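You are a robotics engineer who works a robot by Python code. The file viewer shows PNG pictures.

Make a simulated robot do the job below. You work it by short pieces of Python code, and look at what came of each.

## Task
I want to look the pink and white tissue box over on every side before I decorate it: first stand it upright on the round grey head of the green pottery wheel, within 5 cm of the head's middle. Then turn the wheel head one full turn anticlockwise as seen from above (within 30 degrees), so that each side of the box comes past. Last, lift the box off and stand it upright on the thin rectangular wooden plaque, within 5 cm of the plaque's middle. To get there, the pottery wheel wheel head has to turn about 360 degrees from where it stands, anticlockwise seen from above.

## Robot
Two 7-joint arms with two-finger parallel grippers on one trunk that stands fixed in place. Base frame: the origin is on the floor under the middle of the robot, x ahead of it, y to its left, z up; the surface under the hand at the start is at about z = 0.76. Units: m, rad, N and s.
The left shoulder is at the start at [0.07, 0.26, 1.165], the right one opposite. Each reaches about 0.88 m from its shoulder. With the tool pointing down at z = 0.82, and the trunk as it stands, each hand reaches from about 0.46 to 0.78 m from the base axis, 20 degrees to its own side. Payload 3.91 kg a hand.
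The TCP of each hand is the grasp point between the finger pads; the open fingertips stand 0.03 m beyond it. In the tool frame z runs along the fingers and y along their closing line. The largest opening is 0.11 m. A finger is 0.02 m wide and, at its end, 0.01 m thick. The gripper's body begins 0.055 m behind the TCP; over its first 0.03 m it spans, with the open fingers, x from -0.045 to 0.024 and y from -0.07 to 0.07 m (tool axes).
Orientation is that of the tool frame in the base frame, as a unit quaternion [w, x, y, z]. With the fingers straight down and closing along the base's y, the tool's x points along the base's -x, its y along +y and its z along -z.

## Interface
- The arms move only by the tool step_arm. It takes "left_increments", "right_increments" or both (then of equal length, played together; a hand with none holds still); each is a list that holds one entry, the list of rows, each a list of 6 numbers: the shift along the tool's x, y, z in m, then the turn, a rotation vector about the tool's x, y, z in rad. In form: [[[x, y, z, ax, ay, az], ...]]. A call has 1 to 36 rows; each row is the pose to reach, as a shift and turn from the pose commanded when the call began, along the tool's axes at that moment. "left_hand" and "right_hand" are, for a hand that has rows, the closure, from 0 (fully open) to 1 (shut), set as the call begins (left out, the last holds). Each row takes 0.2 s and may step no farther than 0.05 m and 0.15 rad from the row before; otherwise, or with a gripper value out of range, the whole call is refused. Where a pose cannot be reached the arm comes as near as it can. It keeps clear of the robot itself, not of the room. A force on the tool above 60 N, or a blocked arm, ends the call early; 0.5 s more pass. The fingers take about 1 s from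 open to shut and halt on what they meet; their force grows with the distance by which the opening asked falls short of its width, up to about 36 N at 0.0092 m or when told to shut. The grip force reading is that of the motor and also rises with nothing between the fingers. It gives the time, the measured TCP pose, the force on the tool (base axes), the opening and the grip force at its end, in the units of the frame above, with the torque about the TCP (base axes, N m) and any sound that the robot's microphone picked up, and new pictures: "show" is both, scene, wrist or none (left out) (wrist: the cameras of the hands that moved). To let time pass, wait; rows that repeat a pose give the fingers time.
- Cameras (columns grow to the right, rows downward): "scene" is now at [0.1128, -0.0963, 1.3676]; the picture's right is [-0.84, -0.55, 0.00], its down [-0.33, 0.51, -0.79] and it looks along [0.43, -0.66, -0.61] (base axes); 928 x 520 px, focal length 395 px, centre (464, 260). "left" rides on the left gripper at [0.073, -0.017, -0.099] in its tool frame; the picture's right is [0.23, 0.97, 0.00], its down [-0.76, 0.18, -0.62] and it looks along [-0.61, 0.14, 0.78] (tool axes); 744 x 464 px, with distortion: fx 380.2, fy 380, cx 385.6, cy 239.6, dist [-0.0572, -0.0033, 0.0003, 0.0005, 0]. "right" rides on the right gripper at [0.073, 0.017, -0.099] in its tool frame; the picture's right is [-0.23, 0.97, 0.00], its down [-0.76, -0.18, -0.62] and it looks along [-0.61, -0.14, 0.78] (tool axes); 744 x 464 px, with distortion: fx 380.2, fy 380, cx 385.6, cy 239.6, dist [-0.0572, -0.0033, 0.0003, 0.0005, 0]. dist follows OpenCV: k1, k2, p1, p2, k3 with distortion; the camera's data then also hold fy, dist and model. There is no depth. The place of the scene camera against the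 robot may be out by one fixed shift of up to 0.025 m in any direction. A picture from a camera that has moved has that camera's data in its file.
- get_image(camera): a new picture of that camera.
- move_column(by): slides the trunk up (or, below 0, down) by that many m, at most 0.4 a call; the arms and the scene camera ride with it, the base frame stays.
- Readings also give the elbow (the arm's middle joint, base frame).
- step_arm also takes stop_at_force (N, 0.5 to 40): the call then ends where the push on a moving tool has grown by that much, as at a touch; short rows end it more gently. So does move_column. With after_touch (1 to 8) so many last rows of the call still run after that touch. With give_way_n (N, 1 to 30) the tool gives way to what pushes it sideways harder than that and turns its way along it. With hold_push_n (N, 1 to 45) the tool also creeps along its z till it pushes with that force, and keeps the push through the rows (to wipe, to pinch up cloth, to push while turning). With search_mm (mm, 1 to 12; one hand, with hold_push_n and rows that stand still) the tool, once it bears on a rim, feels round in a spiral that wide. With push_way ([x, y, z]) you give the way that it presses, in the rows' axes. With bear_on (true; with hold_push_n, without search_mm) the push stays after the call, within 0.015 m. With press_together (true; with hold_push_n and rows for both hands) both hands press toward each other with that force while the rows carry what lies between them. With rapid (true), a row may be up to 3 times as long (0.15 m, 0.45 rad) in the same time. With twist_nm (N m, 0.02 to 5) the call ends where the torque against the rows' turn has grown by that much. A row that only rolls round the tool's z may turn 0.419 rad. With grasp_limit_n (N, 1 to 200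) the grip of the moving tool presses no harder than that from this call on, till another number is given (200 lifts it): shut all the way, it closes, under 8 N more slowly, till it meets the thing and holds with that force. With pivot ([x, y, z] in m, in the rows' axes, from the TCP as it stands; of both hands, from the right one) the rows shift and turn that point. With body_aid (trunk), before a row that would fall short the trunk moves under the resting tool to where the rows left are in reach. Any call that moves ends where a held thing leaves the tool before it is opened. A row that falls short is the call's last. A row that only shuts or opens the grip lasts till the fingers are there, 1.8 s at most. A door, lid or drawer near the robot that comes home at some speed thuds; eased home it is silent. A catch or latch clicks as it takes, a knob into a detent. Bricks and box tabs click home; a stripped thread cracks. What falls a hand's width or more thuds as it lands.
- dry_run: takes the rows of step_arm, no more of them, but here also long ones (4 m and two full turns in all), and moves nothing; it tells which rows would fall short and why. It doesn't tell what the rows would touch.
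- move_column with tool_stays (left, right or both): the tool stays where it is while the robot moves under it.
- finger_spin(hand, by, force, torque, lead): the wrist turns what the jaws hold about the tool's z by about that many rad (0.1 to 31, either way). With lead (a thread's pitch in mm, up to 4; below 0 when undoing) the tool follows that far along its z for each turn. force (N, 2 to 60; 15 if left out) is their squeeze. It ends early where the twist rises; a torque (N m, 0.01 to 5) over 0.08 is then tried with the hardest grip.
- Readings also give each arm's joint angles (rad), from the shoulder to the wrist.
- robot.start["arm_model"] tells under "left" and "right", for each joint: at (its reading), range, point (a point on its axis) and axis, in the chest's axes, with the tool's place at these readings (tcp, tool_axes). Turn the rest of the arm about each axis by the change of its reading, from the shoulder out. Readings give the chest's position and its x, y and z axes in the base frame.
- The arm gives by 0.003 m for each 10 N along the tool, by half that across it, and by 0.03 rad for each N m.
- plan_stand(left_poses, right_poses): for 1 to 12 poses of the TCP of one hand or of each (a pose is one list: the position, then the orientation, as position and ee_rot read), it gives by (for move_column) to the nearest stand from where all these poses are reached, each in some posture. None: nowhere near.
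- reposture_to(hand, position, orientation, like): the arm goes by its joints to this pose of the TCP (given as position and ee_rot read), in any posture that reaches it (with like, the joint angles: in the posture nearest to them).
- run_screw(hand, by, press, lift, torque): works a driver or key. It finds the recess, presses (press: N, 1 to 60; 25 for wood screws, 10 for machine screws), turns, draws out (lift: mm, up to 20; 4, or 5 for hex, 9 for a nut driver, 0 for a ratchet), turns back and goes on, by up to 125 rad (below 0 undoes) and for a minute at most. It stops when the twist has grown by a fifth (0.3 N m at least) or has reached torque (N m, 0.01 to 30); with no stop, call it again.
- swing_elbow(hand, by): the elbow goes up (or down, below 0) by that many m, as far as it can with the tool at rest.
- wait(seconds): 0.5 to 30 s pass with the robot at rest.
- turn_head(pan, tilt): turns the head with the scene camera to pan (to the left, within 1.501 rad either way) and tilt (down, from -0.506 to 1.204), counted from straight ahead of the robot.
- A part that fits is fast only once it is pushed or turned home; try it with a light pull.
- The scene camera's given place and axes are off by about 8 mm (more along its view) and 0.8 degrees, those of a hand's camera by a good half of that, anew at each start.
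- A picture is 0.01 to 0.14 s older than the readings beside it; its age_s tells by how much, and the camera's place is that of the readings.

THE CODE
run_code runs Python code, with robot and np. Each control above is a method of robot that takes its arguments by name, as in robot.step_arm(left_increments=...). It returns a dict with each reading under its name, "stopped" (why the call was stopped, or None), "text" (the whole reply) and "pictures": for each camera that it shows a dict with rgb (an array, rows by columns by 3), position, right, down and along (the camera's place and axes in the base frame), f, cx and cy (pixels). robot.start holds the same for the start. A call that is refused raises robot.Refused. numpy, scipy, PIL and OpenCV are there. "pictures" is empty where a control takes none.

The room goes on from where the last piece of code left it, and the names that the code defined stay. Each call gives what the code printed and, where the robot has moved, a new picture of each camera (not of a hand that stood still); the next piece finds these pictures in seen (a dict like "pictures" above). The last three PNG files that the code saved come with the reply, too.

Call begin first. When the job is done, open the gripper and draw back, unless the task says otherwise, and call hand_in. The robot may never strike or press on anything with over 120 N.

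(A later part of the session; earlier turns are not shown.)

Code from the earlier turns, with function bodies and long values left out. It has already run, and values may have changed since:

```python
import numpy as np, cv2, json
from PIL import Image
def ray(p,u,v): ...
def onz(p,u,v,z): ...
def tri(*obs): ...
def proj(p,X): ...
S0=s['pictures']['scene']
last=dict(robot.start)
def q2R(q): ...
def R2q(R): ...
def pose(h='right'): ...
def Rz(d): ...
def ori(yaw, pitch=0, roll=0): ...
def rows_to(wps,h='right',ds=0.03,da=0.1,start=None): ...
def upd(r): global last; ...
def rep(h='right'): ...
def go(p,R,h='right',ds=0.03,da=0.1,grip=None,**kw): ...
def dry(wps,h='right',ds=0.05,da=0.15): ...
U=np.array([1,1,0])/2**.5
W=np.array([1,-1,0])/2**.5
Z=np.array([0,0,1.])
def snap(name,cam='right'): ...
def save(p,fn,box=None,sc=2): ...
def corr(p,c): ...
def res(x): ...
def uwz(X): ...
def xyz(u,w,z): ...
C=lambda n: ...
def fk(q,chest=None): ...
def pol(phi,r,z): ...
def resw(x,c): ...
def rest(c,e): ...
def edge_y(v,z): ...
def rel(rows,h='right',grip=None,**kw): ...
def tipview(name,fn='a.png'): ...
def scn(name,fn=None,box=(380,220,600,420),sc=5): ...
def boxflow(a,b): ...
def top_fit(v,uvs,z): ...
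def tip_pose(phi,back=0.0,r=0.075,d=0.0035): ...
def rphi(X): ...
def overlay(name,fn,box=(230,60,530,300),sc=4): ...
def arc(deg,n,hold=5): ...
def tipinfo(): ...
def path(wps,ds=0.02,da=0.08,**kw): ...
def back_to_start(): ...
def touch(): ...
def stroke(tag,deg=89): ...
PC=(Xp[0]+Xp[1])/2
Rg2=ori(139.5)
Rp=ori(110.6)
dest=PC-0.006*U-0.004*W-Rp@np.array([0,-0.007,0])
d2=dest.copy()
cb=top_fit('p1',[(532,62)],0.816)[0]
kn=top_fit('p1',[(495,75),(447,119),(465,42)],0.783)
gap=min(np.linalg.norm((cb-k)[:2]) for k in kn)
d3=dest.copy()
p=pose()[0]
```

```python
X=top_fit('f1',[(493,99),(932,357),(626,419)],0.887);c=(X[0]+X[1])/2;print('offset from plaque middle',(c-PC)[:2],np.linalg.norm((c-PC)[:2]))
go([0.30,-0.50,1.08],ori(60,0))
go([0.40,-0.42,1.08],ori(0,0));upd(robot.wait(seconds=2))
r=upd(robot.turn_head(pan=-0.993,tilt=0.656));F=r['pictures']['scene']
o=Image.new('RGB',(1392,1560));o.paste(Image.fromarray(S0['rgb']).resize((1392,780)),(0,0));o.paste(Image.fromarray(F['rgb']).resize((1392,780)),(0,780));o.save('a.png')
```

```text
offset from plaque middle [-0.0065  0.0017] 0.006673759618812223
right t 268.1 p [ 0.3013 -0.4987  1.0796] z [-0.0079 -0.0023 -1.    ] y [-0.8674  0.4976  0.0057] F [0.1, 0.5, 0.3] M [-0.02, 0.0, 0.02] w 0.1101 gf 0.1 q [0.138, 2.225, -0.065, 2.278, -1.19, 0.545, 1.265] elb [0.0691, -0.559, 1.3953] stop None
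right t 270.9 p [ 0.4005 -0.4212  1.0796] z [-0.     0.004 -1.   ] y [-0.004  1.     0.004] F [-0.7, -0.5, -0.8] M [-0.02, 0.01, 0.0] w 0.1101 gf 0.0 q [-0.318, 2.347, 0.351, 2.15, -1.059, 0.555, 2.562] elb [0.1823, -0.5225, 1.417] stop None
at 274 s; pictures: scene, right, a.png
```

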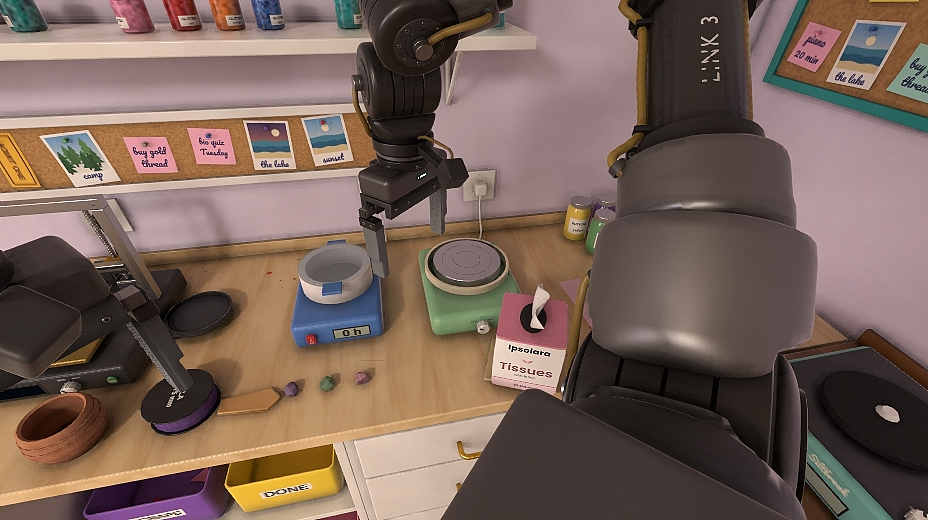

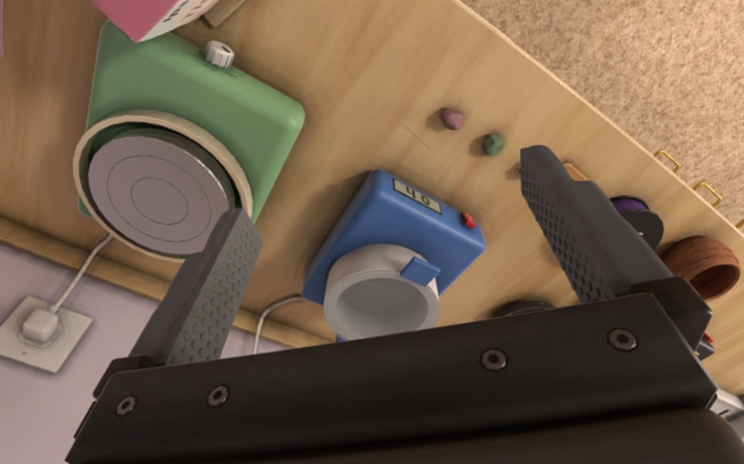

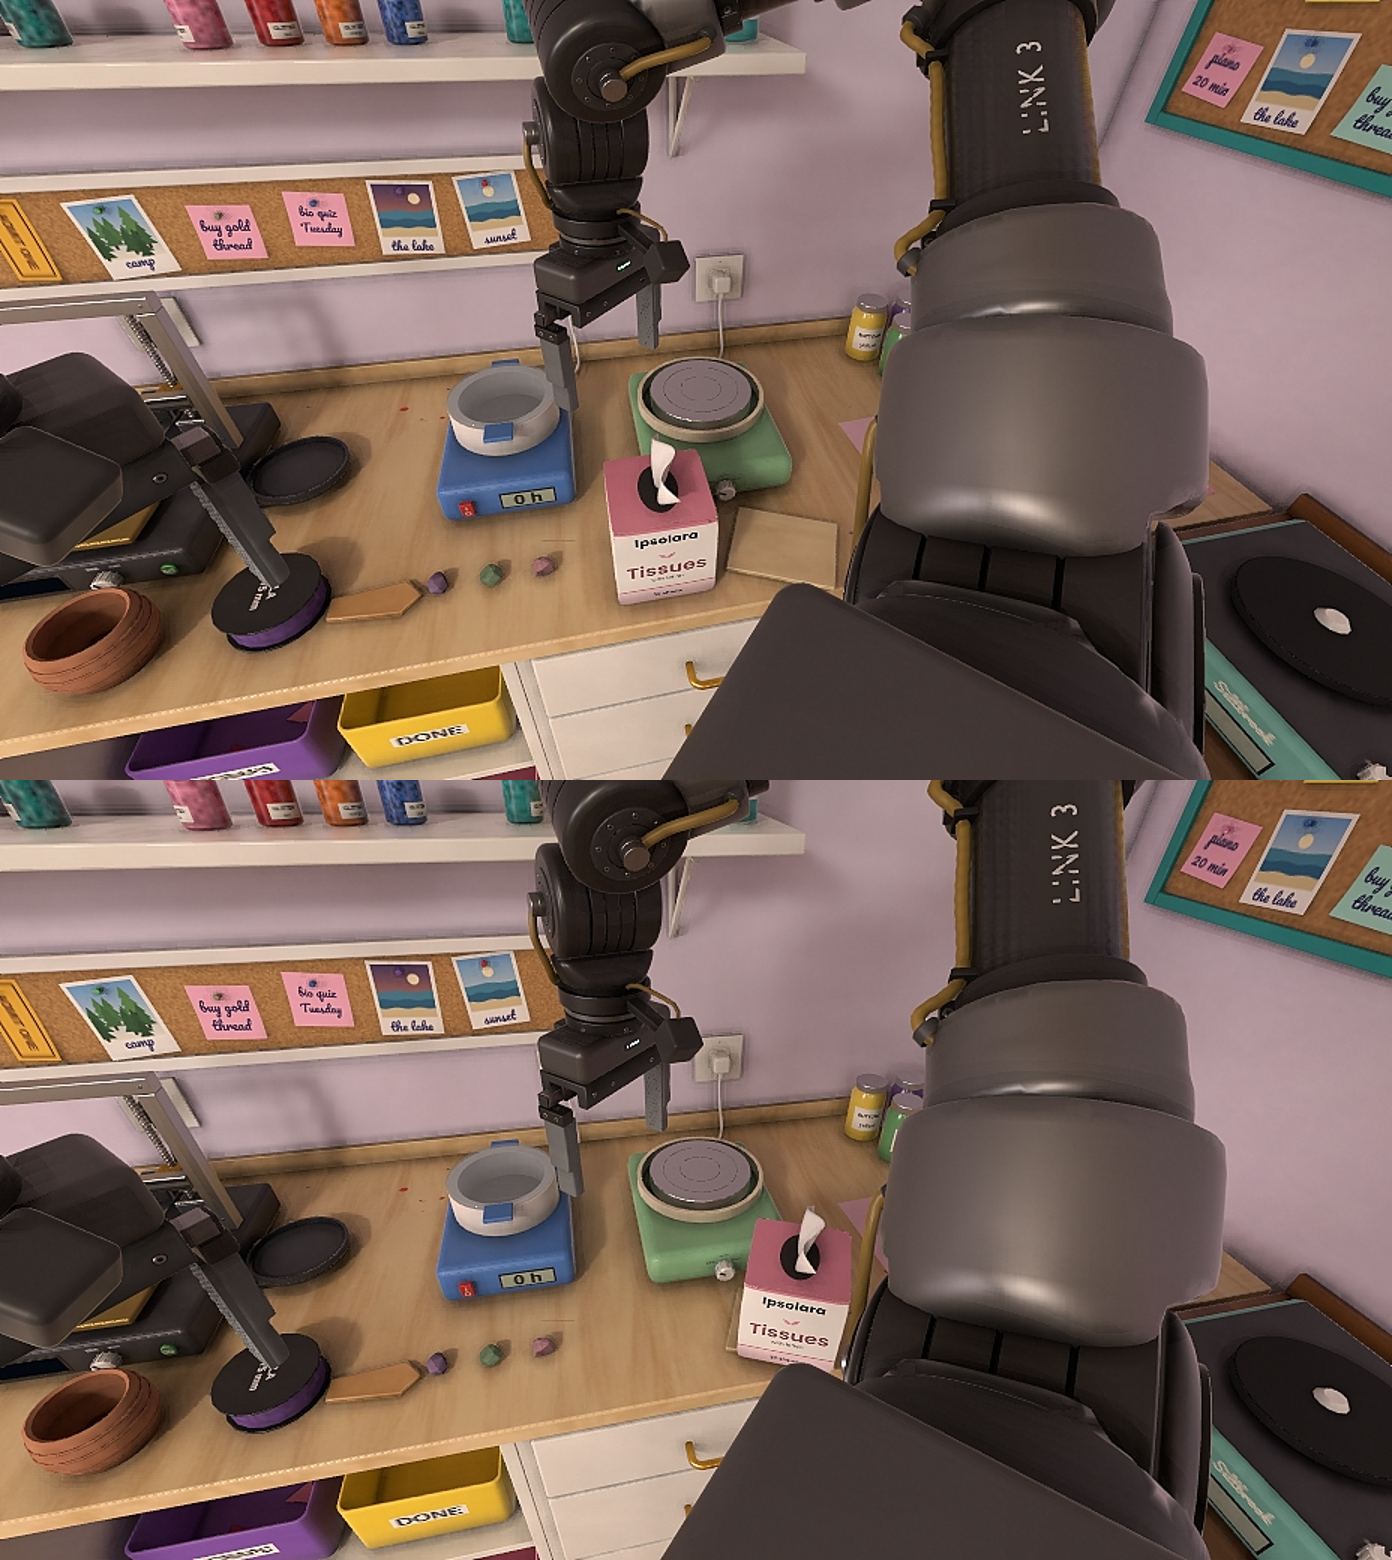

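Request:
hand_in()

```text
Handed in.
```

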